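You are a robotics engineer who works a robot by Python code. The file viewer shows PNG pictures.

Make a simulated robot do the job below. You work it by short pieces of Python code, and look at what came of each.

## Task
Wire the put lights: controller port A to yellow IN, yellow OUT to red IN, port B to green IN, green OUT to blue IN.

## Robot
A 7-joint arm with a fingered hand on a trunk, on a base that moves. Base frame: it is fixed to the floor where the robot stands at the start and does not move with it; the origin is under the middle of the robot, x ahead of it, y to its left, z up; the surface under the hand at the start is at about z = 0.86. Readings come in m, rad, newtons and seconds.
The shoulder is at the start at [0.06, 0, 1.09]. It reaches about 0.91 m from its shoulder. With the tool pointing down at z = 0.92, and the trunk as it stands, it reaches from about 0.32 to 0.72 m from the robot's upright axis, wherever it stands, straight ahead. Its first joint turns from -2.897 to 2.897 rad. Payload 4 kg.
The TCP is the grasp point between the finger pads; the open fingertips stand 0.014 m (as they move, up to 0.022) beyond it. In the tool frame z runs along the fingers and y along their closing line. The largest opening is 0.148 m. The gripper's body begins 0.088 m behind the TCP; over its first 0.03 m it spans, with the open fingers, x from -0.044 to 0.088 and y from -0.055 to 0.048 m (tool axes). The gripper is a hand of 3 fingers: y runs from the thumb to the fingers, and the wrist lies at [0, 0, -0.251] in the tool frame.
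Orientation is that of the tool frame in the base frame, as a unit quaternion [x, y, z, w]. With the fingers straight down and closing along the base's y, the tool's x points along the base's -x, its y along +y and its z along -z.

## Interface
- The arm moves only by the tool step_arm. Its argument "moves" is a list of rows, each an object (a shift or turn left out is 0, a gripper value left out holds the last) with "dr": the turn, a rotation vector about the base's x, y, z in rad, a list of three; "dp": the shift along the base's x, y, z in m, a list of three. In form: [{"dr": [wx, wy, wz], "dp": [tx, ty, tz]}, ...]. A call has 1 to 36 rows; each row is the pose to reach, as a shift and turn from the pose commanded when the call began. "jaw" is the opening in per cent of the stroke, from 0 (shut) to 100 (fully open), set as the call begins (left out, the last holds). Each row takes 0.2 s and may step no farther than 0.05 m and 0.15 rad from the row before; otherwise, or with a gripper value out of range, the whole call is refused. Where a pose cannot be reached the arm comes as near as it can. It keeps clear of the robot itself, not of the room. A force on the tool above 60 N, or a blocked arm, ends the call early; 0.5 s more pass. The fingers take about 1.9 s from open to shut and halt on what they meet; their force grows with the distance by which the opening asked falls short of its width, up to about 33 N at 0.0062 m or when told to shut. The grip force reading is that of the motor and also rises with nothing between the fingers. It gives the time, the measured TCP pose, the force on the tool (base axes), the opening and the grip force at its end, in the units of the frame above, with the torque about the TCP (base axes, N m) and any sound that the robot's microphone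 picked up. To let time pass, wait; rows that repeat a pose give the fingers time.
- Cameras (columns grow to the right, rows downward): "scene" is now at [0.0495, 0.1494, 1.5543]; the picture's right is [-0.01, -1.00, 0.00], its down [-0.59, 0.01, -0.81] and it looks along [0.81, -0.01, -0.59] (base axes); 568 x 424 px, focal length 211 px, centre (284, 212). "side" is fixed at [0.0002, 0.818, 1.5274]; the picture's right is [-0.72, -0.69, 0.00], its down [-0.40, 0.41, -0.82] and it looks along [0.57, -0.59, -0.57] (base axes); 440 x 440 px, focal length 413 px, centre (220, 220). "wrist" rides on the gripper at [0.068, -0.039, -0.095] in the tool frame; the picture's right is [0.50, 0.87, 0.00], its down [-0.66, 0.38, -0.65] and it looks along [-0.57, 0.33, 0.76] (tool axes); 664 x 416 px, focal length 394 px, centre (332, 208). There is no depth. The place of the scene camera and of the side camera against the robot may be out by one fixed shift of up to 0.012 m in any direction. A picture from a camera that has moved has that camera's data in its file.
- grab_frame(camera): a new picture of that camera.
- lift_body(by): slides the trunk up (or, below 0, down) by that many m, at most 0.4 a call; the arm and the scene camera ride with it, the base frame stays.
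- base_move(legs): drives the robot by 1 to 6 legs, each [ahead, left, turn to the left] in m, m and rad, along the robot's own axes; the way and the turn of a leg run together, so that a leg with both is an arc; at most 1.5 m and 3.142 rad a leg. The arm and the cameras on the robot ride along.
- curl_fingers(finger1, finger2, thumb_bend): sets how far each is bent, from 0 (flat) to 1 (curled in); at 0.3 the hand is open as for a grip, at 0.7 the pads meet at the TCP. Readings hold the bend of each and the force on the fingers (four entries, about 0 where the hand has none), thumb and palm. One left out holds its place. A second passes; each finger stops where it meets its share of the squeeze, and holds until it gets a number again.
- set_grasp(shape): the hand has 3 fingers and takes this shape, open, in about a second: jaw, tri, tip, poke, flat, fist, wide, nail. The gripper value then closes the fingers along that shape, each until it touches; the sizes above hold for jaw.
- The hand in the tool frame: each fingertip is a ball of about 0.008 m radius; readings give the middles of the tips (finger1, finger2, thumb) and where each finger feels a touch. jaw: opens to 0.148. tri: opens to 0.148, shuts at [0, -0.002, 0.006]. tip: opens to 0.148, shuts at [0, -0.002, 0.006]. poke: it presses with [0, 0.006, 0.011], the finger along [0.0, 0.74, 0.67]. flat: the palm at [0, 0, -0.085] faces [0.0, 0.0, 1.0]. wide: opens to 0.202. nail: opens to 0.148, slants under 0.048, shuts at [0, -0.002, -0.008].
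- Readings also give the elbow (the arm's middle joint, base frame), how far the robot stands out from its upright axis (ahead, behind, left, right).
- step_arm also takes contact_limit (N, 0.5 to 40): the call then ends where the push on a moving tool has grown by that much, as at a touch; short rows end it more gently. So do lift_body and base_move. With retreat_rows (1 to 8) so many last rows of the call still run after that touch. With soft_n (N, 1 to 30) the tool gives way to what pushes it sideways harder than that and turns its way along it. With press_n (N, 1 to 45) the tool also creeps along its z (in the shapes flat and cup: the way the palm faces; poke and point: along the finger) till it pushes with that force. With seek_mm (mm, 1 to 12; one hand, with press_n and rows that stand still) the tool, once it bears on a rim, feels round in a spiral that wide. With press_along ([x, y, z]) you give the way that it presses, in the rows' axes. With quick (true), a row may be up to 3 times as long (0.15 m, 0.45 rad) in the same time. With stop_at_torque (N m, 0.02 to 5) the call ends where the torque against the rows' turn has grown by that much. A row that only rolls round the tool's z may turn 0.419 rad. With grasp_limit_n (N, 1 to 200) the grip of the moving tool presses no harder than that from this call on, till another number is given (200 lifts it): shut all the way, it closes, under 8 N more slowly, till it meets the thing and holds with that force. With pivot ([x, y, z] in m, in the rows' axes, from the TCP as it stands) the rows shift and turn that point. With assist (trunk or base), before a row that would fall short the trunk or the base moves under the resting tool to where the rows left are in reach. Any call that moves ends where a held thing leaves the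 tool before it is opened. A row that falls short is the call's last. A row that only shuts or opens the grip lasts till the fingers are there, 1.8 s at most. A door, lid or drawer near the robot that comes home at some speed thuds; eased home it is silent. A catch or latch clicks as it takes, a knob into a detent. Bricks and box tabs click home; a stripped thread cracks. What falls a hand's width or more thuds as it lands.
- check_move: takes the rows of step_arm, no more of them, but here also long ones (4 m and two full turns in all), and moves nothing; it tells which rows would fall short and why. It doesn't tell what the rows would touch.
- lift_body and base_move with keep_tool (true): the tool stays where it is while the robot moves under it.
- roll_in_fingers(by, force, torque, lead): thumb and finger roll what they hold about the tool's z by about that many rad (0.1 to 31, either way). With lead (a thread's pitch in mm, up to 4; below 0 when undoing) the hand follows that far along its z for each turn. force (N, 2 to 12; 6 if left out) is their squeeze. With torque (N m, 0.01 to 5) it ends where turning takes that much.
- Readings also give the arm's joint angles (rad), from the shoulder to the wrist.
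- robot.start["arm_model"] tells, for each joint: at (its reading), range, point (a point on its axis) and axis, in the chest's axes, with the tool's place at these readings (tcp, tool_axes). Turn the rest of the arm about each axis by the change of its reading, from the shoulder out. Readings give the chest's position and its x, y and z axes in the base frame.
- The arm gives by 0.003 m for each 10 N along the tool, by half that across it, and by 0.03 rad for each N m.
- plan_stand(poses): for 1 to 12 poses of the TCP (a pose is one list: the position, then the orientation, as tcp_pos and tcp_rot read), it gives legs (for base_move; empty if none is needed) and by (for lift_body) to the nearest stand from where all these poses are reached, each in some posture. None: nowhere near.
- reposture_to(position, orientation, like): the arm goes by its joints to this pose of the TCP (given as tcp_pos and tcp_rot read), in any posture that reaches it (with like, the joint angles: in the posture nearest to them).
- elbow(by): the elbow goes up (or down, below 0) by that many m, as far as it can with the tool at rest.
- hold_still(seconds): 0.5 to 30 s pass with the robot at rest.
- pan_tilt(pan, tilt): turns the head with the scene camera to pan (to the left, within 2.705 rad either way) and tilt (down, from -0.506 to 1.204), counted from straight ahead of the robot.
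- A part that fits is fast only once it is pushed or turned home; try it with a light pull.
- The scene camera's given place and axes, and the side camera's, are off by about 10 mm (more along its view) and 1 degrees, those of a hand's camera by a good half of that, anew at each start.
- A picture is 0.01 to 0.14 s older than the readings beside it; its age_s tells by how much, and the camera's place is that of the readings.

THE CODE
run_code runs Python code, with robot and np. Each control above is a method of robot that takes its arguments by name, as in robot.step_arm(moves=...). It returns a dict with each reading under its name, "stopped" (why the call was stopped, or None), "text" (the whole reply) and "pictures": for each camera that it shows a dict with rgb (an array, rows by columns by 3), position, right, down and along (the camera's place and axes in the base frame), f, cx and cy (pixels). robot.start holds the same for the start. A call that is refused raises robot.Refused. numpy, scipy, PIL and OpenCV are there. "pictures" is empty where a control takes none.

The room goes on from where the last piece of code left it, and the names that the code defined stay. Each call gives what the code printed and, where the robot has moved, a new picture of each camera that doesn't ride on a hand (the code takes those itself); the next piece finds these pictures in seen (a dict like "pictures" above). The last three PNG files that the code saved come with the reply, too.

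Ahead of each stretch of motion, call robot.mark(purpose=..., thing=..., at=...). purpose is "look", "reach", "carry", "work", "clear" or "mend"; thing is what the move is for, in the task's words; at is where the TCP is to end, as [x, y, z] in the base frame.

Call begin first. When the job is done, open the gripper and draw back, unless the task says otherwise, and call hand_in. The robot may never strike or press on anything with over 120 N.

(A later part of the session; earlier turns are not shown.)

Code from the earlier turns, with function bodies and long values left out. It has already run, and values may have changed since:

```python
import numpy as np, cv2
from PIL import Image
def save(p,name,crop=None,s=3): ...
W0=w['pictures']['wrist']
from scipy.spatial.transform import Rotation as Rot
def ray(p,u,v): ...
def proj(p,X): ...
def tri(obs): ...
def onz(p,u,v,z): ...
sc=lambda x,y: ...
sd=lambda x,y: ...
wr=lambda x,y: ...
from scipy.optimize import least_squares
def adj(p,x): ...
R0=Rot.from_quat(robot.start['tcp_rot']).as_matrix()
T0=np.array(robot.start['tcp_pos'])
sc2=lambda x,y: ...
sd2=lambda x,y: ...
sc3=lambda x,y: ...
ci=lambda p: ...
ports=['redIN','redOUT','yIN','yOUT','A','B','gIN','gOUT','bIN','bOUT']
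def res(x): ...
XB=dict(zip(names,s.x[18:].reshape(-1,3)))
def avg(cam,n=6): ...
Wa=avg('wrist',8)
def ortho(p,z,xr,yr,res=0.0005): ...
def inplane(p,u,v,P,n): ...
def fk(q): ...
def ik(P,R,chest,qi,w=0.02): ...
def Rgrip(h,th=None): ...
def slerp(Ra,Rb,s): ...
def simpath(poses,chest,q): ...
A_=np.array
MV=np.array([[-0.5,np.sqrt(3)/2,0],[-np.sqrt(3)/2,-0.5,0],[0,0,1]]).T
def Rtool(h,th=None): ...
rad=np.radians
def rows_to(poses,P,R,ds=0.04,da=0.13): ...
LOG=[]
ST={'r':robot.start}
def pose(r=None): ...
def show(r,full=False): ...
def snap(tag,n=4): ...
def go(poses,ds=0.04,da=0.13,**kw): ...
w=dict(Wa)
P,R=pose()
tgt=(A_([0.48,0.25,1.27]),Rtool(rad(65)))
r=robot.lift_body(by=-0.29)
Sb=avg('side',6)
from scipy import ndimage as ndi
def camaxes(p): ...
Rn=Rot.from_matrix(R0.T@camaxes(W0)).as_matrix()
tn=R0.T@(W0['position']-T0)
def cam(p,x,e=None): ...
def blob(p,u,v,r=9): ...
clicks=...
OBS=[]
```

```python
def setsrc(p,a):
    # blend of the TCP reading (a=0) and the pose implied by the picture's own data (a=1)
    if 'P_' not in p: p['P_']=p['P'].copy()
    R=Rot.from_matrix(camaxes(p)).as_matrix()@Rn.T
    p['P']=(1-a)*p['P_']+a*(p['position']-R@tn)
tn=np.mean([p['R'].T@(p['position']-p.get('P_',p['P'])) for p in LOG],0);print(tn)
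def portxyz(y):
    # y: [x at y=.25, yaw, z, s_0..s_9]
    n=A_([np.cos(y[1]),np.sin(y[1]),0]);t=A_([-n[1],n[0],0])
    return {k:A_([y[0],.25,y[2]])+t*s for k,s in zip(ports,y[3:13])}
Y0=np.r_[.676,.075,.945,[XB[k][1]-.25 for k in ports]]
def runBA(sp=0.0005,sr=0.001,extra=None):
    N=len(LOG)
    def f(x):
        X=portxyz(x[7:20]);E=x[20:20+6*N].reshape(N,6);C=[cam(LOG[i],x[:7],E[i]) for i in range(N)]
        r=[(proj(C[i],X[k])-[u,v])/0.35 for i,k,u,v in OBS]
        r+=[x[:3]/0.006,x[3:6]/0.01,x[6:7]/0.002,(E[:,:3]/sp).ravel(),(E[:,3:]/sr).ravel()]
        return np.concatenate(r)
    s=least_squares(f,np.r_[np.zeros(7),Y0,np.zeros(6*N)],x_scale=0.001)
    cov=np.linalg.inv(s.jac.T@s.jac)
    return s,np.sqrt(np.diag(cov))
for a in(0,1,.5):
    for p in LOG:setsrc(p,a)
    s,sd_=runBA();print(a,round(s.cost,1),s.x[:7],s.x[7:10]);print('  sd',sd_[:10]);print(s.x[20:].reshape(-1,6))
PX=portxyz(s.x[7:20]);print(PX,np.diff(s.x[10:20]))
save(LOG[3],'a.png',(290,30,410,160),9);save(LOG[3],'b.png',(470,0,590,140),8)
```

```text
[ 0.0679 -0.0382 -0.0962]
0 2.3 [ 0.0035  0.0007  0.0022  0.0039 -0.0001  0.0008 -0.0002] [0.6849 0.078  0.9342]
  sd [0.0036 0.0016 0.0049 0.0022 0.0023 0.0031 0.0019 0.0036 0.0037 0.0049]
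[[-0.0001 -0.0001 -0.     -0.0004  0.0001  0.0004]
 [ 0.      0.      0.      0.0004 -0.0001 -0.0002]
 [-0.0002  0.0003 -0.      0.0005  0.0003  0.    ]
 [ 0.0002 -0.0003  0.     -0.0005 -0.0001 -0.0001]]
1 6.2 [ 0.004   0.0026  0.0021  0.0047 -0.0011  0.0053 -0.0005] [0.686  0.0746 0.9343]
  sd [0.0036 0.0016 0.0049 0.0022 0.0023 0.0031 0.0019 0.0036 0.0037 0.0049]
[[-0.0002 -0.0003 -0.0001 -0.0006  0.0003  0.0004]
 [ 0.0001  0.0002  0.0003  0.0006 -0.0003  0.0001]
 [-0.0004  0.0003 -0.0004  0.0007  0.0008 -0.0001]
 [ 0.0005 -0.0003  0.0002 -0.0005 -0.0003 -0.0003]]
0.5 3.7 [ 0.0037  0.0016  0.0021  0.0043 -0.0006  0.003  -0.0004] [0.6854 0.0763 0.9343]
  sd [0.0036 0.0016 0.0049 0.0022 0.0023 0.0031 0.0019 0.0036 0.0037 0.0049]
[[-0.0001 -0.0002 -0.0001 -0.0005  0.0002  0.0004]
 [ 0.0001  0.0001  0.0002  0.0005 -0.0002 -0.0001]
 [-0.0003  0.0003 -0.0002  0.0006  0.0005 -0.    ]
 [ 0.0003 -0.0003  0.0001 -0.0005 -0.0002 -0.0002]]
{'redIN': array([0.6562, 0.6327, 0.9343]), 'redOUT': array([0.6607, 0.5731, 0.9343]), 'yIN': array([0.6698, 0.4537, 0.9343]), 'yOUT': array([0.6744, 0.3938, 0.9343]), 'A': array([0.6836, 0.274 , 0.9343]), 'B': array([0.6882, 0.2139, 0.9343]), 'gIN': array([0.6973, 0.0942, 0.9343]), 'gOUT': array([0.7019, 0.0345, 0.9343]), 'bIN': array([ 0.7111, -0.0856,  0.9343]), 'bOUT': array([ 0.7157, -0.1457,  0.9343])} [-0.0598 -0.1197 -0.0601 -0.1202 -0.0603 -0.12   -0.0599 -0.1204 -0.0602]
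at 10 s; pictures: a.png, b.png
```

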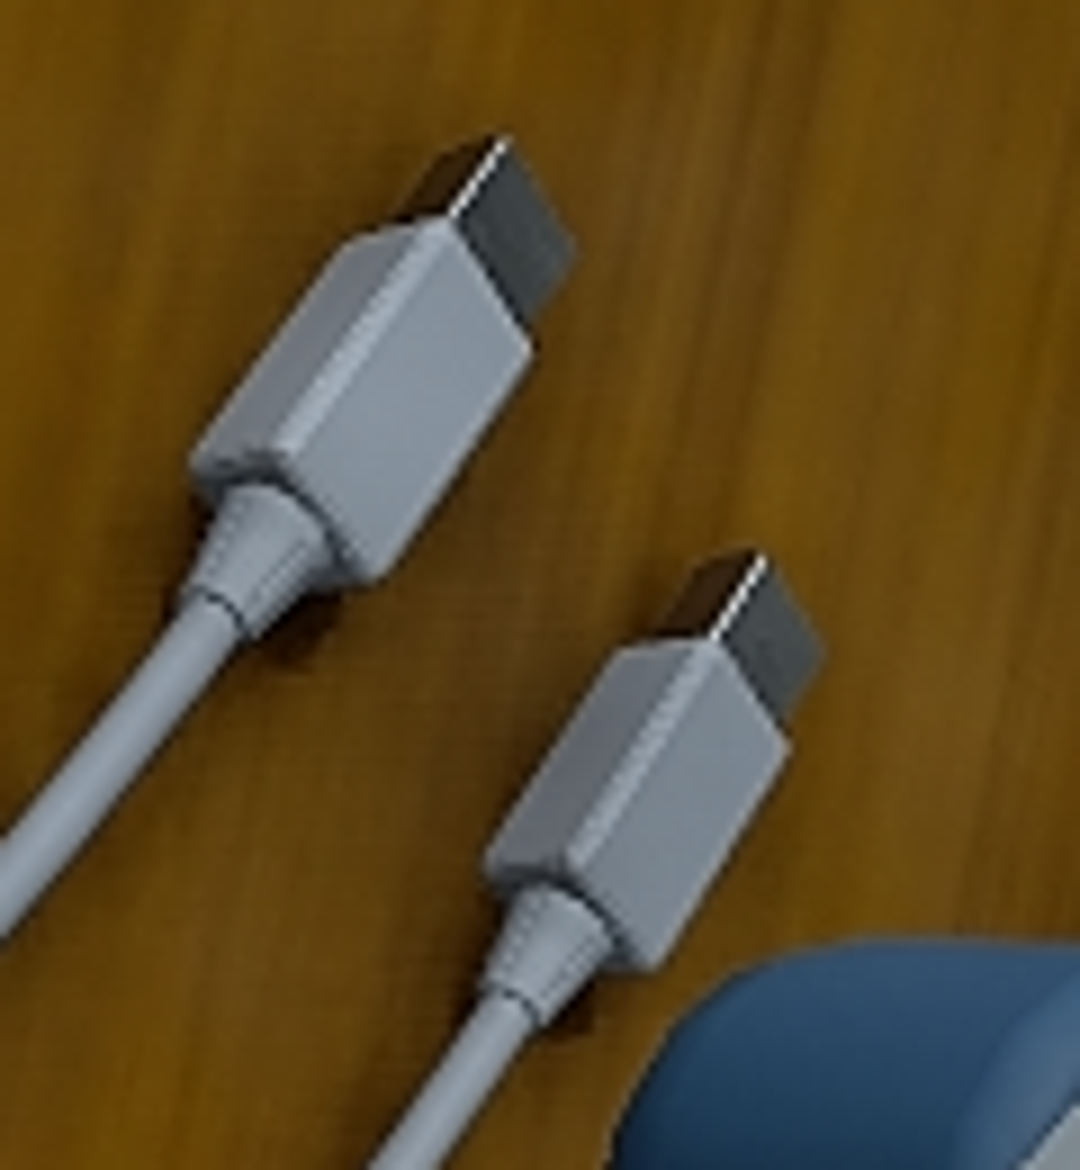

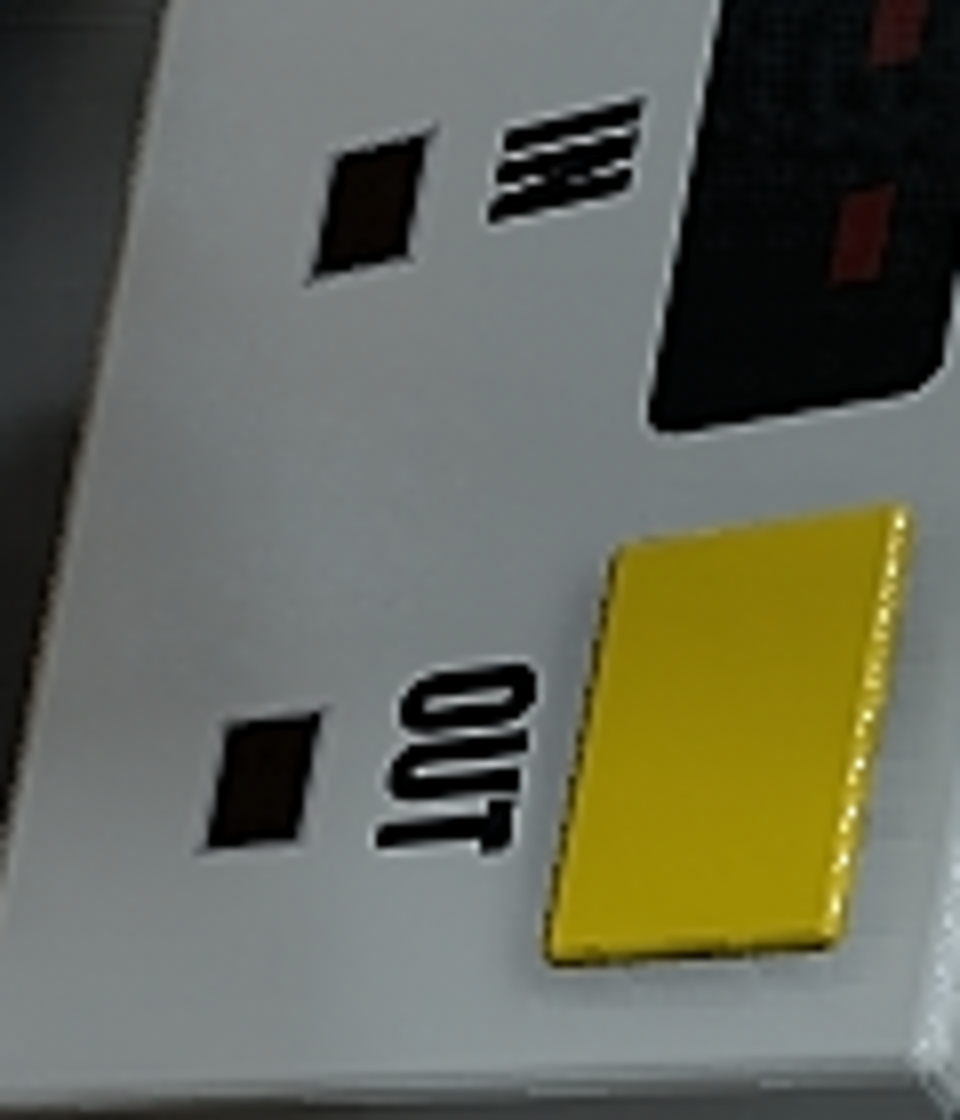

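```python
for p in LOG:setsrc(p,0)
def toolcam(x):
    Rc=Rot.from_rotvec(x[3:6]).as_matrix()@Rn
    return dict(position=tn+x[:3],right=Rc[:,0],down=Rc[:,1],along=Rc[:,2],f=W0['f'],cx=332.,cy=208.)
def samp(img,uv): return ndi.map_coordinates(img,[uv[...,1]-.5,uv[...,0]-.5],order=1,mode='nearest')
tipdef=[(0,0,(1180,175),range(-170,10,8),(30,62)),(0,2,(112,172),range(-160,0,8),(30,62)),(0,1,(649,664),range(-180,1,8),(12,32)),
 (3,0,(772,330),range(110,275,8),(20,42)),(3,2,(515,328),range(-100,50,8),(20,42)),(3,1,(649,492),range(-180,1,8),(16,36))]
TIPC=[];ims={0:None,3:None}
for i in ims: ims[i]=cv2.resize(LOG[i]['rgb'],None,fx=2,fy=2,interpolation=cv2.INTER_CUBIC)
for i,j,c,angs,(r0,r1) in tipdef:
    im=LOG[i]['rgb'].astype(float);g=ndi.gaussian_filter((im[...,2]-im[...,0])/(im.sum(2)+30),0.6);c=A_(c)/2
    for a in angs:
        d=A_([np.cos(rad(a)),np.sin(rad(a))]);rs=np.arange(r0,r1,.25);v=samp(g,c+rs[:,None]*d)
        k=np.argmin(np.gradient(ndi.gaussian_filter1d(v,2)));pt=c+rs[k]*d;TIPC.append((i,j,pt));cv2.circle(ims[i],tuple((pt*2).astype(int).tolist()),2,(255,0,0),-1)
def tipres(x,rr):
    C=toolcam(x);out=[]
    for i,j,pt in TIPC:
        o,d=ray(C,*pt);t=LOG[i]['tips'][j];t=t/np.r_[np.hypot(*t[:2]),np.hypot(*t[:2]),1]*[1,1,0]*np.hypot(*LOG[i]['tips'][:,:2].T).mean()+[0,0,.006]
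        out.append(np.linalg.norm(np.cross(t-o,d))-rr)
    return np.array(out)
def runBA(sp=0.0005,sr=0.001):
    N=len(LOG)
    def f(x):
        X=portxyz(x[7:20]);E=x[21:21+6*N].reshape(N,6);C=[cam(LOG[i],x[:7],E[i]) for i in range(N)]
        r=[(proj(C[i],X[k])-[u,v])/0.35 for i,k,u,v in OBS]
        t=tipres(x,x[20]);t=0.0007*np.tanh(t/0.0007)
        r+=[x[:3]/0.006,x[3:6]/0.01,x[6:7]/0.0005,(E[:,:3]/sp).ravel(),(E[:,3:]/sr).ravel(),t/0.0012,(np.diff(x[10:20])+[.06,.12,.06,.12,.06,.12,.06,.12,.06])/0.0001]
        return np.concatenate(r)
    s=least_squares(f,np.r_[XC,YP,0.009,np.zeros(6*N)],x_scale=0.001)
    return s,np.sqrt(np.diag(np.linalg.inv(s.jac.T@s.jac)))
XC=s.x[:7].copy();YP=s.x[7:20].copy()
s0=least_squares(lambda z:np.r_[tipres(np.r_[z[:3],XC[3:]],z[3])/0.0003],np.r_[XC[:3],.009],loss='soft_l1');print(s0.x);XC[:3]=s0.x[:3]
s,sd_=runBA();print(round(s.cost,1),s.x[:7],s.x[7:10],s.x[20]);print('  sd',sd_[:10]);print(s.x[21:].reshape(-1,6))
XC=s.x[:7].copy();YP=s.x[7:20].copy();EV=s.x[21:].reshape(-1,6);PX=portxyz(YP)
print(np.round(tipres(XC,s.x[20])*1000,1))
Image.fromarray(ims[0]).save('a.png');Image.fromarray(ims[3]).save('b.png')
```

```text
[ 0.0065 -0.0003 -0.0014  0.0092]
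11.7 [ 0.0066 -0.0003 -0.0017  0.0032 -0.0005  0.0013 -0.    ] [0.6817 0.0771 0.9386] 0.008981989651968303
  sd [0.0004 0.0004 0.0006 0.0012 0.0013 0.0016 0.0005 0.0006 0.002  0.0006]
[[-0.0001  0.0001 -0.0002 -0.0004  0.0002  0.0005]
 [ 0.     -0.      0.0001  0.0003 -0.0001 -0.0002]
 [-0.0002  0.0002 -0.0001  0.0004  0.0004 -0.0001]
 [ 0.0003 -0.0003  0.0001 -0.0005 -0.0002 -0.0002]]
[ 0.9  0.6  0.3  0.2  0.1 -0.1 -0.1 -0.  -0.3 -0.1 -0.2 -0.2 -0.1  0.   0.   0.3  0.5  1.   1.6  2.6  3.6  4.6  5.7  2.   1.   0.3 -0.1 -0.3 -0.3 -0.4 -0.4
 -0.3 -0.3 -0.2 -0.1 -0.1  0.1  0.3  0.4  0.6  0.8  1.1  1.5  0.5  0.5  0.2  0.3  0.3  0.  -0.  -0.3 -0.4 -0.2 -0.1 -0.1 -0.   0.2  0.1  0.3  0.5  0.7  0.9
  1.   1.1  1.3  1.5 -0.2 -0.5 -0.8 -0.7 -0.9 -1.1 -1.  -1.1 -1.2 -1.2 -1.1 -1.  -0.6 -0.4 -0.1  0.3  0.6  0.8  1.   1.2  1.5  1.5  1.2  1.1  1.   0.8  0.6
  0.4 -0.  -0.  -0.1 -0.3 -0.4 -0.5 -0.5 -0.4 -0.2 -0.1 -0.2 -0.2  0.6  0.4  0.3  0.3  0.3  0.1 -0.  -0.4 -0.5 -0.6 -0.8 -0.7 -0.7 -0.6 -0.3 -0.2  0.1  0.4
  0.6  0.8  0.7  1.   1. ]
at 10 s; pictures: a.png, b.png
```

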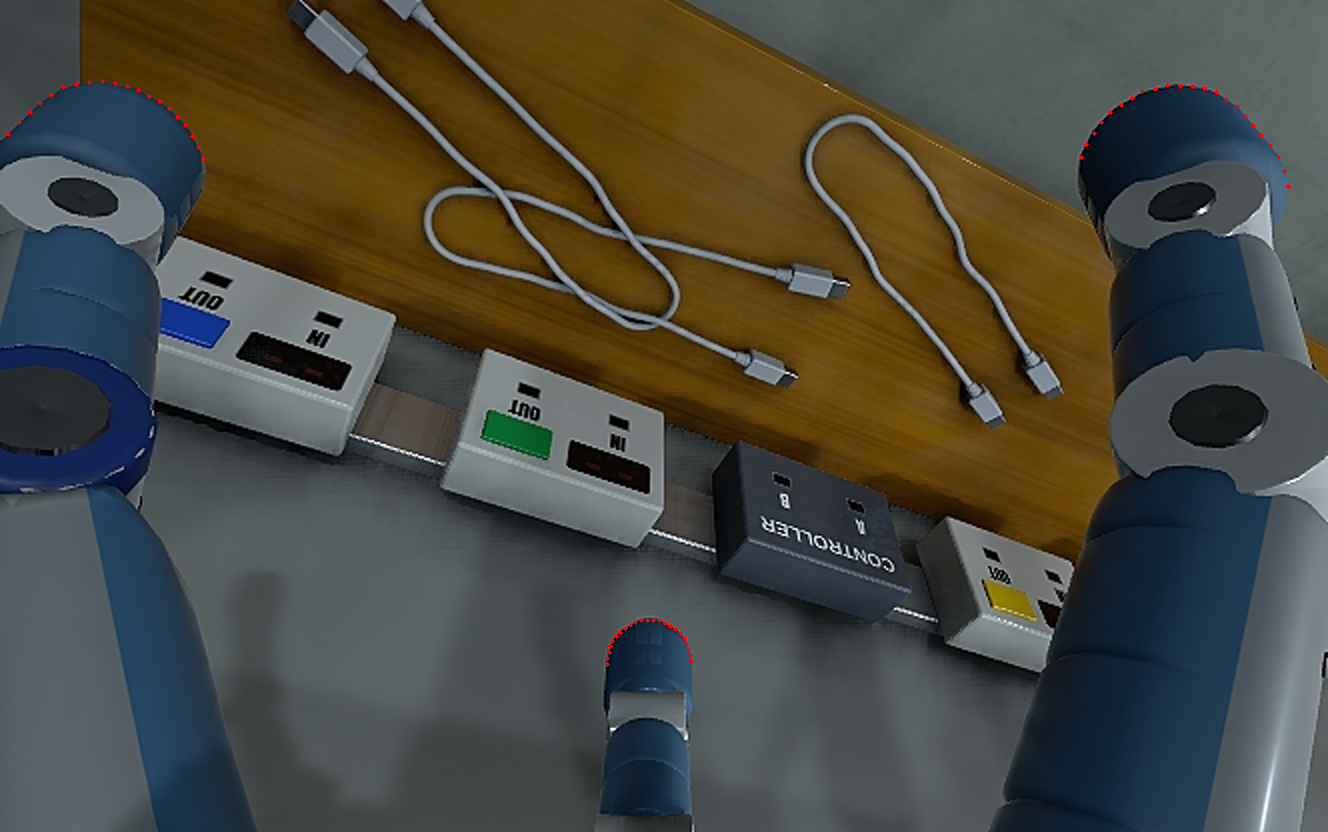

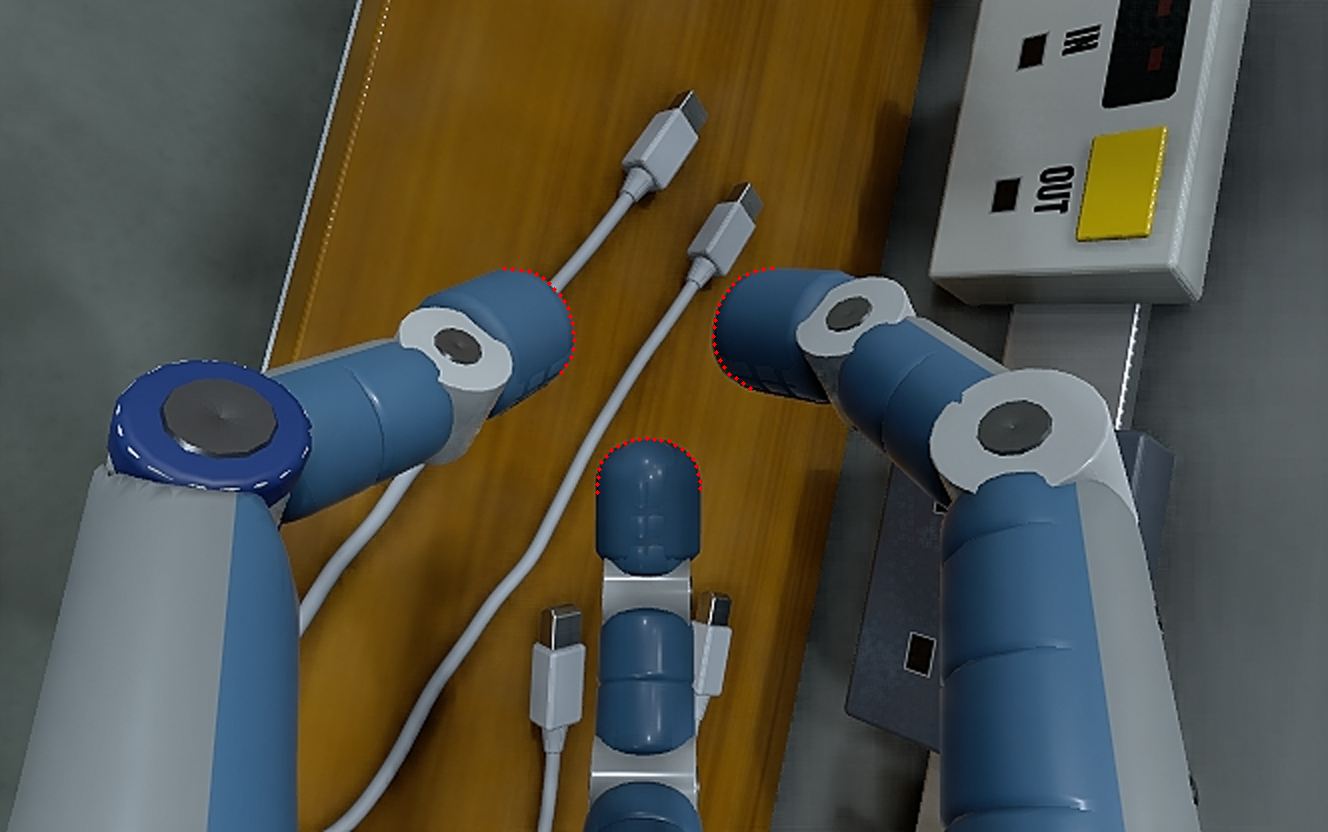

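```python
from scipy.spatial import ConvexHull
import itertools
SG=np.array(list(itertools.product([-1,1],repeat=3)),float)
DIM=A_([.027,.0155,.012,.010,.012,.0065,.010,.0046,.003]);RB=.001;RNs=.0004
def parts(D):
    L,W,H,Ln,Wn,Hn,Lb,r0,r1=D;a=np.linspace(0,2*np.pi,24,endpoint=False)
    body=SG*(A_([L,W,H])/2-RB)
    nose=SG*(A_([Ln+.002,Wn,Hn])/2-RNs)+[L/2+Ln/2-.001,0,0]
    boot=np.vstack([np.stack([np.full(24,x),r*np.cos(a),r*np.sin(a)],1) for x,r in((-L/2,r0),(-L/2-Lb,r1))])
    cab=np.vstack([np.stack([np.full(24,x),r*np.cos(a),r*np.sin(a)],1) for x,r in((-L/2-Lb,.0025),(-L/2-Lb-.01,.0025))])
    return [(body,RB),(nose,RNs),(boot,0),(cab,0)]
def edges(C,p,R,D,search,mask=None,step=1.5):
    # silhouette samples: (part, i, j, t, measured point)
    prt=parts(D);uvs=[proj(C,p+v@R.T) for v,_ in prt];hs=[ConvexHull(u) for u in uvs];sc_=C['f']/((p-C['position'])@C['along'])
    behind=(R.T@(C['position']-p))[0]<D[0]/2
    if 'g' not in C: C['g']=[ndi.gaussian_filter(C['rgb'][...,k].astype(float),.5) for k in range(3)]
    out=[];ss=np.arange(-search,search+.01,.25)
    for k in range(3):
        uv=uvs[k];vs=hs[k].vertices;cen=uv.mean(0)
        for i,j in zip(vs,np.roll(vs,-1)):
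            e=uv[j]-uv[i];l=np.linalg.norm(e)
            if l<3: continue
            n=A_([e[1],-e[0]])/l;n*=np.sign(n@(uv[i]-cen))
            for t in np.arange(1.0,l-.9,step)/l:
                q=uv[i]+e*t+n*prt[k][1]*sc_
                if not(3<q[0]<C['rgb'].shape[1]-3 and 3<q[1]<C['rgb'].shape[0]-3): continue
                if mask is not None and mask[int(q[1]),int(q[0])]: continue
                if any((hs[m].equations@np.r_[q,1]).max()<prt[m][1]*sc_+1.5 for m in range(4) if m!=k and not(k==0 and m==1 and behind)): continue
                L_=q+ss[:,None]*n;g=np.sqrt(sum(w*np.gradient(samp(c,L_))**2 for w,c in zip((1,1,2),C['g'])))*4
                b=np.argmax(g*np.exp(-(ss/search)**2*.5))
                if g[b]<5 or b in(0,len(ss)-1): continue
                w_=g[max(b-3,0):b+4];off=(w_**2*ss[max(b-3,0):b+4]).sum()/(w_**2).sum()
                out.append((k,i,j,np.sign(n@A_([e[1],-e[0]])),*(q+n*off)))
    return np.array(out).reshape(-1,6)
def eres(C,p,R,D,E):
    prt=parts(D);sc_=C['f']/((p-C['position'])@C['along']);r=np.zeros(len(E))
    for k in range(3):
        m=E[:,0]==k
        if not m.any(): continue
        uv=proj(C,p+prt[k][0]@R.T);a=uv[E[m,1].astype(int)];e=uv[E[m,2].astype(int)]-a
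        n=np.stack([e[:,1],-e[:,0]],1)/np.linalg.norm(e,axis=1)[:,None]*E[m,3:4]
        r[m]=((E[m,4:6]-a)*n).sum(1)-prt[k][1]*sc_
    return r
def Reul(h,pi=0,ro=0): return Rot.from_euler('ZYX',[h,pi,ro]).as_matrix()
def overlay(C,p,R,D=None,E=None,half=60,s=6,extra=None):
    D=DIM if D is None else D
    c=proj(C,p);x0=int(np.clip(c[0]-half,0,C['rgb'].shape[1]-2*half));y0=int(np.clip(c[1]-half,0,C['rgb'].shape[0]-2*half))
    im=cv2.resize(C['rgb'][y0:y0+2*half,x0:x0+2*half],None,fx=s,fy=s,interpolation=cv2.INTER_CUBIC)
    T=lambda u:tuple(np.round((u-[x0,y0])*s).astype(int).tolist())
    for (v,rr),col in zip(parts(D)[:2],[(0,255,0),(255,255,0)]):
        uv=proj(C,p+(v+SG*rr*.7)@R.T)
        for i in range(8):
            for j in range(i):
                if (SG[i]!=SG[j]).sum()==1: cv2.line(im,T(uv[i]),T(uv[j]),col,1)
    if E is not None:
        for e in E: cv2.circle(im,T(e[4:6]),1,(255,0,0),-1)
    if extra is not None:
        for poly in extra:
            uv=proj(C,poly)
            for a,b in zip(uv,np.roll(uv,-1,0)): cv2.line(im,T(a),T(b),(255,0,255),1)
    return im
CV=[cam(p,XC,e) for p,e in zip(LOG,EV)]
ini={'c2a':([(0,986,407),(1,706,258),(2,396,268),(3,724,235)],65),'c2b':([(0,1044,378),(1,763,219),(2,343,219),(3,661,149)],67),'c3b':([(0,812,281),(1,456,90),(3,558,682)],108)}
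zz=[]
for k,(o,h) in ini.items():
    X,e=tri([(CV[i],u/2,v/2) for i,u,v in o]);print(k,X,e);zz+=list(X)+[rad(h)]
x=np.r_[DIM,zz]
for search in(4,3,2,1.5,1.5):
    EE=[(n,i,edges(CV[i],x[9+4*n:12+4*n],Reul(x[12+4*n]),x[:9],search*(1 if i==3 else .8))) for n,(k,(o,h)) in enumerate(ini.items()) for i,_,_ in o]
    s=least_squares(lambda y:np.concatenate([eres(CV[i],y[9+4*n:12+4*n],Reul(y[12+4*n]),y[:9],E) for n,i,E in EE]+[(y[:9]-DIM)/.002]),x,loss='soft_l1',f_scale=.5,x_scale=.001);x=s.x
print(x[:9],x[9:].reshape(-1,4),np.median(abs(s.fun)))
Image.fromarray(np.hstack([overlay(CV[i],x[9+4*n:12+4*n],Reul(x[12+4*n]),x[:9],E,40,7) for n,i,E in EE if i==3])).save('a.png')
PLG={k:x[9+4*n:13+4*n] for n,k in enumerate(ini)};Dfit=x[:9]
TC=toolcam(XC)
for nm,rdir,side,hubs in[('thumb',A_([0,-1,0.]),A_([1.,0,0]),[(220,415),(457,345)]),('f1',A_([.866,.5,0]),A_([.5,-.866,0]),[(1014,427),(849,313)])]:
    for off in(.009,.011):
        print(nm,off,[np.round([inplane(TC,u/2,v/2,side*off,side)@rdir,inplane(TC,u/2,v/2,side*off,side)[2]],4) for u,v in hubs])
```

```text
c2a [0.6007 0.348  0.8653] [array([-0.1, -0.9]), array([0.6, 0.4]), array([ 0., -0.]), array([1.1, 0.8])]
c2b [0.5594 0.3627 0.8659] [array([-0.4, -1.3]), array([ 0.1, -0.2]), array([ 0.2, -0.2]), array([ 2.6, -0.6])]
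c3b [0.5806 0.1724 0.8646] [array([-0.4,  0.1]), array([ 0.9, -0.3]), array([0.4, 0.7])]
[0.0272 0.0144 0.012  0.011  0.0112 0.009  0.01   0.0048 0.003 ] [[0.6012 0.3474 0.8627 1.214 ]
 [0.5598 0.3623 0.8629 1.2169]
 [0.5813 0.1721 0.863  1.8511]] 0.10341335630319487
thumb 0.009 [array([ 0.0512, -0.0394]), array([ 0.032 , -0.0143])]
thumb 0.011 [array([ 0.0508, -0.0412]), array([ 0.0322, -0.0169])]
f1 0.009 [array([ 0.0491, -0.0399]), array([ 0.0373, -0.0109])]
f1 0.011 [array([ 0.049 , -0.0418]), array([ 0.0376, -0.0137])]
at 10 s; pictures: a.png
```

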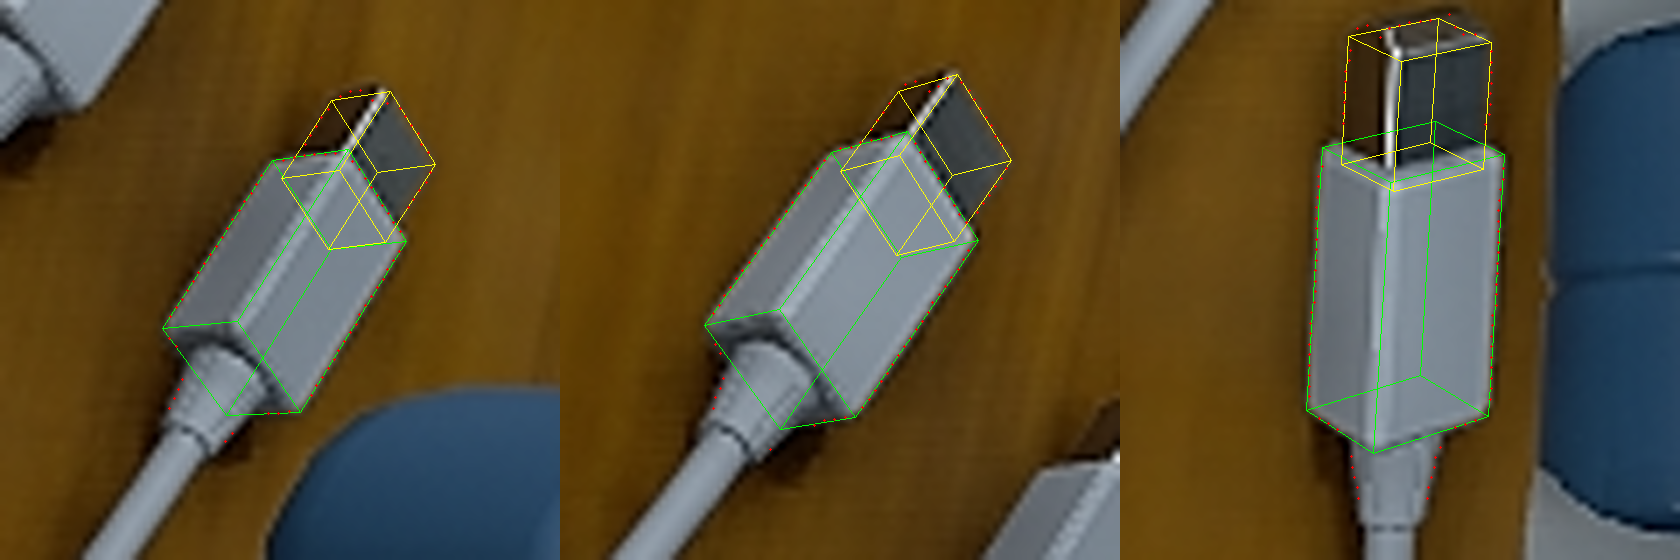

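```python
DIM=A_([.0272,.0144,.012,.011,.0116,.0082,.010,.0048,.003]);ZB=0.8568;TH=rad(55)
PINCH=MV@A_([0,.0088,.006])
def graspPose(pl,back=.0062,hgt=.0088,th=None):
    R=Rtool(pl[3],th);d=A_([np.cos(pl[3]),np.sin(pl[3]),0])
    X=np.r_[pl[:2],ZB+hgt]-d*back
    return X-R@PINCH,R
def fitplug(C,p,R,mask=None,searches=(6,4,3,2,1.5),prior=None,flat=False):
    p0=p.copy();R0_=R.copy();x=np.zeros(6)
    F=lambda y:(p0+y[:3],R0_@Rot.from_rotvec(y[3:]).as_matrix())
    sg=A_([.02,.02,.0007,.01,.01,.5]) if flat else (A_([.005,.005,.005,.2,.2,.2]) if prior is None else prior)
    for se in searches:
        E=edges(C,*F(x),DIM,se,mask)
        s=least_squares(lambda y:np.r_[eres(C,*F(y),DIM,E)/1.0,y/sg],x,loss='soft_l1',f_scale=.6,x_scale=[.001]*3+[.05]*3);x=s.x
    return (*F(x),E,np.median(abs(s.fun[:-6])))
Pg,Rg=graspPose(PLG['c2a']);print(Pg)
robot.mark(purpose='reach',thing='plug of the cable for port A',at=Pg.tolist())
d=A_([np.cos(PLG['c2a'][3]),np.sin(PLG['c2a'][3]),0])
r=go([(Pg+[0,0,.028]-d*.008,Rg)],ds=.03,jaw=16.5);print(r['fingertips'])
p=snap('pre c2a');C=cam(p,XC)
save(p,'a.png',None,2)
pp,RR,E,e=fitplug(C,PLG['c2a'][:3],Reul(PLG['c2a'][3]),flat=True);print(pp,Rot.from_matrix(RR).as_euler('ZYX'),e,PLG['c2a'])
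Image.fromarray(overlay(C,pp,RR,E=E,half=70)).save('b.png')
```

```text
[0.599  0.3417 0.8762]
{'stopped': None, 'clock': 11.2, 'tcp_pos': [0.5946, 0.3351, 0.907], 'wrist_force': [0.0, 0.0, 0.9], 'wrist_torque': [0.0, -0.01, 0.0], 'bend': [0.64, 0.63, 0.63], 'finger forces': [0.1, 0.0, 0.1, 0.0, 0.1, 0.0], 'joint angles': [0.162, 0.361, -0.07, 1.489, 1.026, 1.312, -0.686]}
{"joints allow a turn about the tool's z of": [3.665, -2.269]}
[[0.0174, 0.0091, 0.0059], [-0.0185, 0.0095, 0.0057], [-0.0008, -0.0195, 0.0061]]
[0.6004 0.3472 0.8644] [ 1.226  -0.0117 -0.0011] 0.20917636989184896 [0.6012 0.3474 0.8627 1.214 ]
at 11 s; pictures: scene, side, a.png, b.png
```

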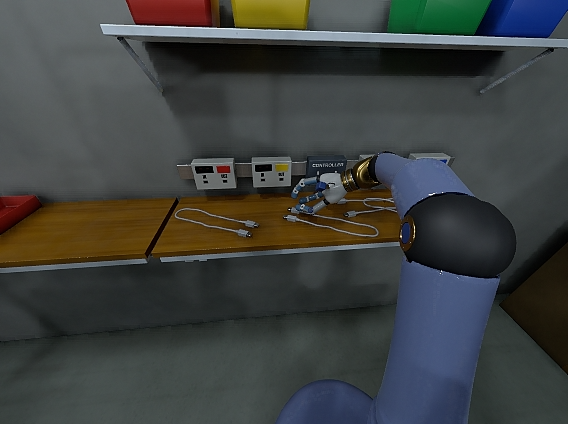

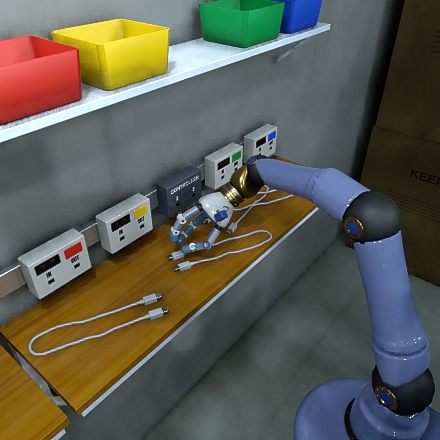

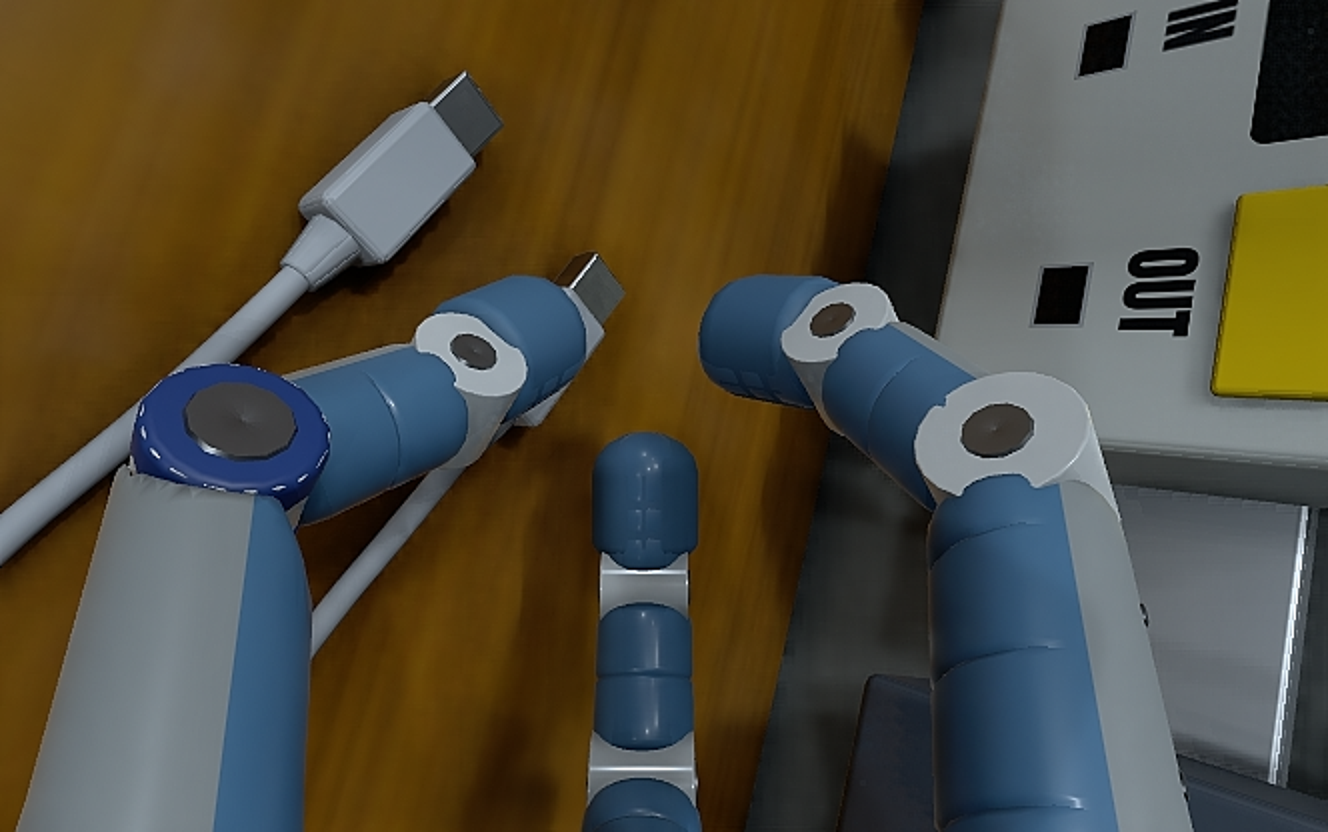

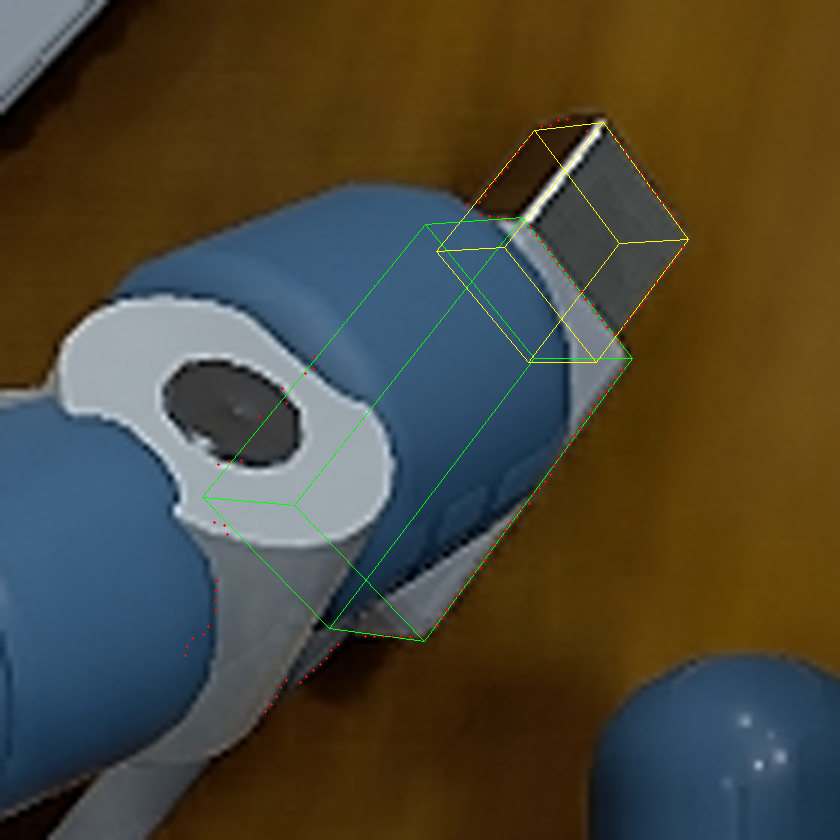

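```python
PN=A_([np.cos(YP[1]),np.sin(YP[1]),0]);PT=A_([-PN[1],PN[0],0]);UP=A_([0,0,1.])
def portpoly(X,w=.0135,h=.0095): return np.array([X+PT*a*w/2+UP*b*h/2 for a,b in((-1,-1),(1,-1),(1,1),(-1,1))])
def onface(C,u,v): 
    return inplane(C,u,v,PX['A'],PN)
def facemap(C,X,hw=.012,res=.0001):
    a=np.arange(hw,-hw,-res)-res/2;G=X+PT*a[None,:,None]+UP*a[:,None,None]
    uv=proj(C,G).astype(np.float32)-.5
    return cv2.remap(C['rgb'],uv[...,0],uv[...,1],cv2.INTER_CUBIC)
ims=[facemap(C,PX['yIN']),facemap(C,PX['yOUT']),facemap(CV[3],PX['B']),facemap(CV[3],PX['yOUT'])]
im=cv2.resize(np.hstack(ims),None,fx=1.6,fy=1.6);im=np.clip(im*1.6,0,255).astype(np.uint8)
for k in range(4): cv2.drawMarker(im,(192+384*k,192),(255,0,0))
Image.fromarray(im).save('a.png')
for k in('yIN','yOUT'):
    u=proj(C,PX[k]);b=blob(C,*u,r=24);print(k,u,b);OBS.append((4,k,b[0],b[1]))
pb,Rb,E,e=fitplug(C,PLG['c2b'][:3],Reul(PLG['c2b'][3]));print(pb,Rot.from_matrix(Rb).as_euler('ZYX'),e,PLG['c2b'])
Image.fromarray(overlay(C,pb,Rb,E=E,half=75)).save('b.png')
s,sd_=runBA(sp=.0007,sr=.0015);print(round(s.cost,1),s.x[:7],s.x[7:10],s.x[20]);print(s.x[21:].reshape(-1,6))
print(p['R'].T@(p['position']-p['P'])-tn, Rot.from_matrix(p['R']@Rg.T).as_rotvec(),ST['r']['chest position'])
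```

```text
yIN [549.5091  24.7882] (np.float64(552.6848356888429), np.float64(23.092741008847526), 543.9375)
yOUT [527.7794 148.3308] (np.float64(530.706020107896), np.float64(147.77286660127513), 637.1875)
[0.5583 0.3613 0.8667] [1.207  0.0554 0.0092] 0.12171427800820345 [0.5598 0.3623 0.8629 1.2169]
12.3 [ 0.0065 -0.0005 -0.0016  0.0029 -0.0011  0.0005 -0.0001] [0.6816 0.0778 0.939 ] 0.008962968355286078
[[-0.0001  0.     -0.0001 -0.0005  0.0001  0.0007]
 [-0.0001 -0.0002  0.0002  0.0004 -0.     -0.0002]
 [-0.0003  0.0004  0.0001  0.0008  0.0004  0.0001]
 [ 0.0003 -0.0002  0.0005 -0.0004 -0.0005 -0.0001]
 [ 0.0002 -0.0001 -0.0007 -0.0005  0.0003 -0.0003]]
[0.0002 0.0013 0.0017] [-0.0006 -0.002  -0.0018] [0.0009, 0.2439, 0.8023]
at 11 s; pictures: a.png, b.png
```

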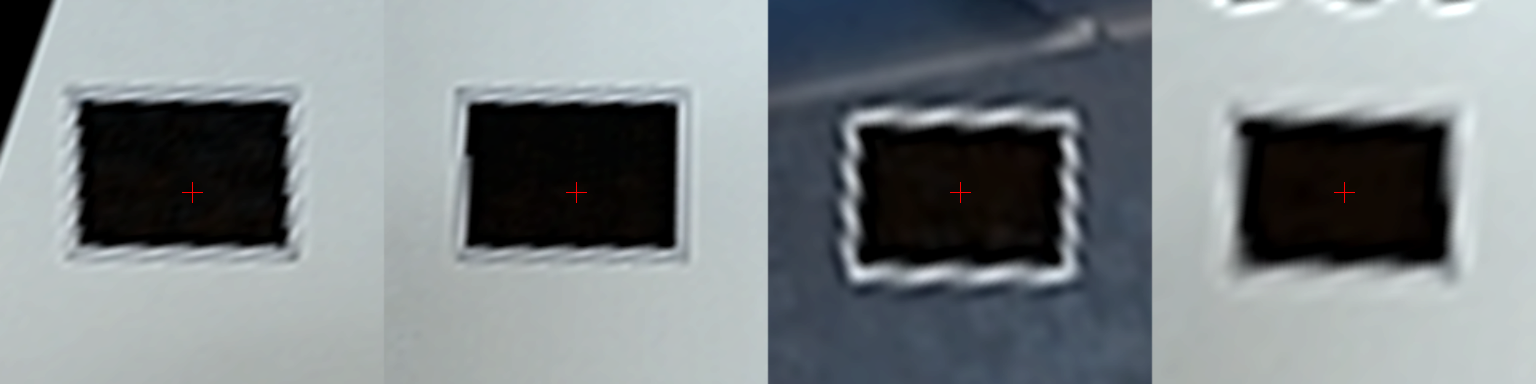

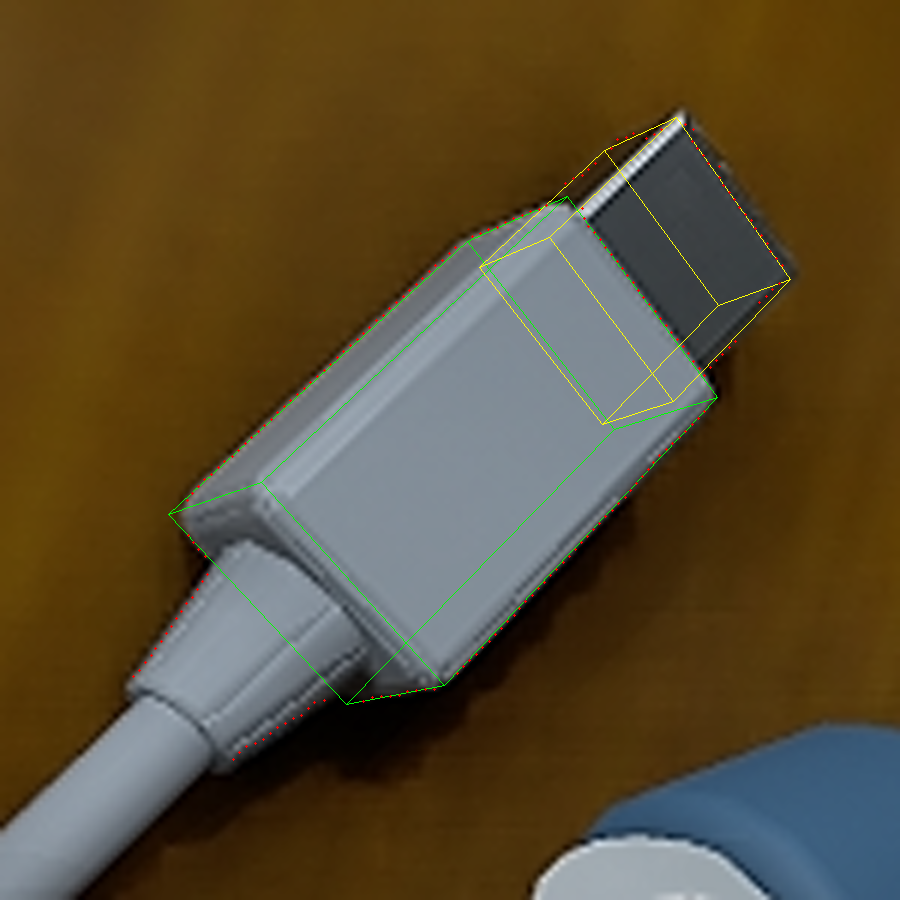

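```python
XC=s.x[:7].copy();YP=s.x[7:20].copy();EV=s.x[21:].reshape(-1,6);PX=portxyz(YP);HN=YP[1]
PN=A_([np.cos(YP[1]),np.sin(YP[1]),0]);PT=A_([-PN[1],PN[0],0])
CV=[cam(p,XC,e) for p,e in zip(LOG,EV)]
def polymask(polys):
    m=np.zeros((416,664),np.uint8)
    for q in polys: cv2.fillPoly(m,[(A_(q)/2).astype(np.int32)],1)
    return m>0
M4=polymask([[(430,300),(520,268),(560,278),(592,320),(585,365),(505,425),(465,470),(300,535),(130,460),(130,370),(400,335)]])
ini['c2a'][0].append((4,0,0));ini['c2b'][0].append((4,0,0))
x=np.r_[DIM,np.concatenate([PLG[k] for k in ini])];x[3]=.0118
for search in(3,2,1.5,1.5):
    EE=[(n,i,edges(CV[i],x[9+4*n:12+4*n],Reul(x[12+4*n]),x[:9],search*(1.3 if i>=3 else .8),M4 if i==4 else None)) for n,(k,(o,h)) in enumerate(ini.items()) for i,_,_ in o]
    s2=least_squares(lambda y:np.concatenate([eres(CV[i],y[9+4*n:12+4*n],Reul(y[12+4*n]),y[:9],E) for n,i,E in EE]+[(y[:9]-DIM)/.002]),x,loss='soft_l1',f_scale=.5,x_scale=.001);x=s2.x
print(x[:9],x[9:].reshape(-1,4),np.median(abs(s2.fun)))
Image.fromarray(np.hstack([overlay(CV[i],x[9+4*n:12+4*n],Reul(x[12+4*n]),x[:9],E,70,5) for n,i,E in EE if i==4])).save('a.png')
PLG={k:x[9+4*n:13+4*n] for n,k in enumerate(ini)};DIM=x[:9].copy()
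ZB=np.mean([v[2] for v in PLG.values()])-DIM[2]/2;print(ZB)
Pg,Rg=graspPose(PLG['c2a'])
Pg=Pg-EV[4][:3]
r=go([(Pg+[0,0,.014],Rg),(Pg+[0,0,.007],Rg)],ds=.01)
r=go([(Pg+[0,0,-.003],Rg)],ds=.002,contact_limit=1.5);print(Pg,r['text'])
p=snap('at c2a');save(p,'b.png',None,2)
```

```text
[0.0273 0.0146 0.0117 0.0104 0.0101 0.0106 0.01   0.0049 0.0031] [[0.601  0.3472 0.863  1.219 ]
 [0.5592 0.3619 0.864  1.217 ]
 [0.5814 0.1723 0.8633 1.851 ]] 0.18184794644257085
0.8575444188902134
{'stopped': None, 'clock': 12.2, 'tcp_pos': [0.6005, 0.3412, 0.8821], 'wrist_force': [0.5, 0.0, -0.6], 'wrist_torque': [0.0, -0.01, -0.02], 'bend': [0.64, 0.63, 0.63], 'finger forces': [0.0, 0.0, 0.0, 0.1, 0.0, 0.0], 'joint angles': [0.157, 0.391, -0.059, 1.518, 1.04, 1.272, -0.737]}
{"joints allow a turn about the tool's z of": [3.665, -2.269]}
{'stopped': "stopped in row 3: the force on the tool changed by as much as was asked; the commanded pose now lies on the row's line, as far along as the tool got", 'clock': 13.3, 'tcp_pos': [0.5998, 0.3424, 0.8796], 'wrist_force': [0.0, -0.8, 1.4], 'wrist_torque': [0.03, 0.03, -0.01], 'bend': [0.64, 0.64, 0.64], 'finger forces': [0.0, 0.1, 0.0, 0.0, 1.4, 0.0], 'joint angles': [0.157, 0.391, -0.058, 1.525, 1.042, 1.269, -0.742]}
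{'touch': [None, None, [-0.005, -0.0215, 0.0147]], "joints allow a turn about the tool's z of": [3.665, -2.269], 'stopped in row 3': "the force on the tool changed by as much as was asked; the commanded pose now lies on the row's line, as far along as the tool got"}
[0.5987 0.3416 0.8777] clock: 13.3
tcp_pos: [0.5998, 0.3424, 0.8796]
tcp_rot: [0.571, 0.679, 0.435, -0.157]
wrist_force: [0.0, -0.8, 1.4]
wrist_torque: [0.03, 0.03, -0.01]
finger_gap: 0.0238
finger_force: 0.0
shape: jaw
bend: [0.64, 0.64, 0.64]
finger forces: [0.0, 0.1, 0.0, 0.0, 1.4, 0.0]
fingertips: [[0.0174, 0.0091, 0.0059], [-0.0166, 0.0095, 0.0054], [-0.0008, -0.0195, 0.0061]]
touch: [-, -, [-0.005, -0.0215, 0.0147]]
joint angles: [0.157, 0.391, -0.058, 1.525, 1.042, 1.269, -0.742]
elbow: [0.2206, 0.2159, 1.1016]
joints allow a turn about the tool's z of: [3.665, -2.269]
trunk travel left (down, up): [-0.237, 0.353]
robot x, y, heading: [0.002, 0.2425, 0.005]
stands out: [0.641, 0.285, 0.329, 0.296]
chest position: [0.0009, 0.2438, 0.8023]
chest axes: [[1.0, 0.0005, 0.0], [-0.0005, 1.0, 0.0], [0.0, 0.0, 1.0]]
head pan, tilt: [-0.014, 0.628]
stopped in row 3: the force on the tool changed by as much as was asked; the commanded pose now lies on the row's line, as far along as the tool got
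at 13 s; pictures: scene, side, a.png, b.png
```

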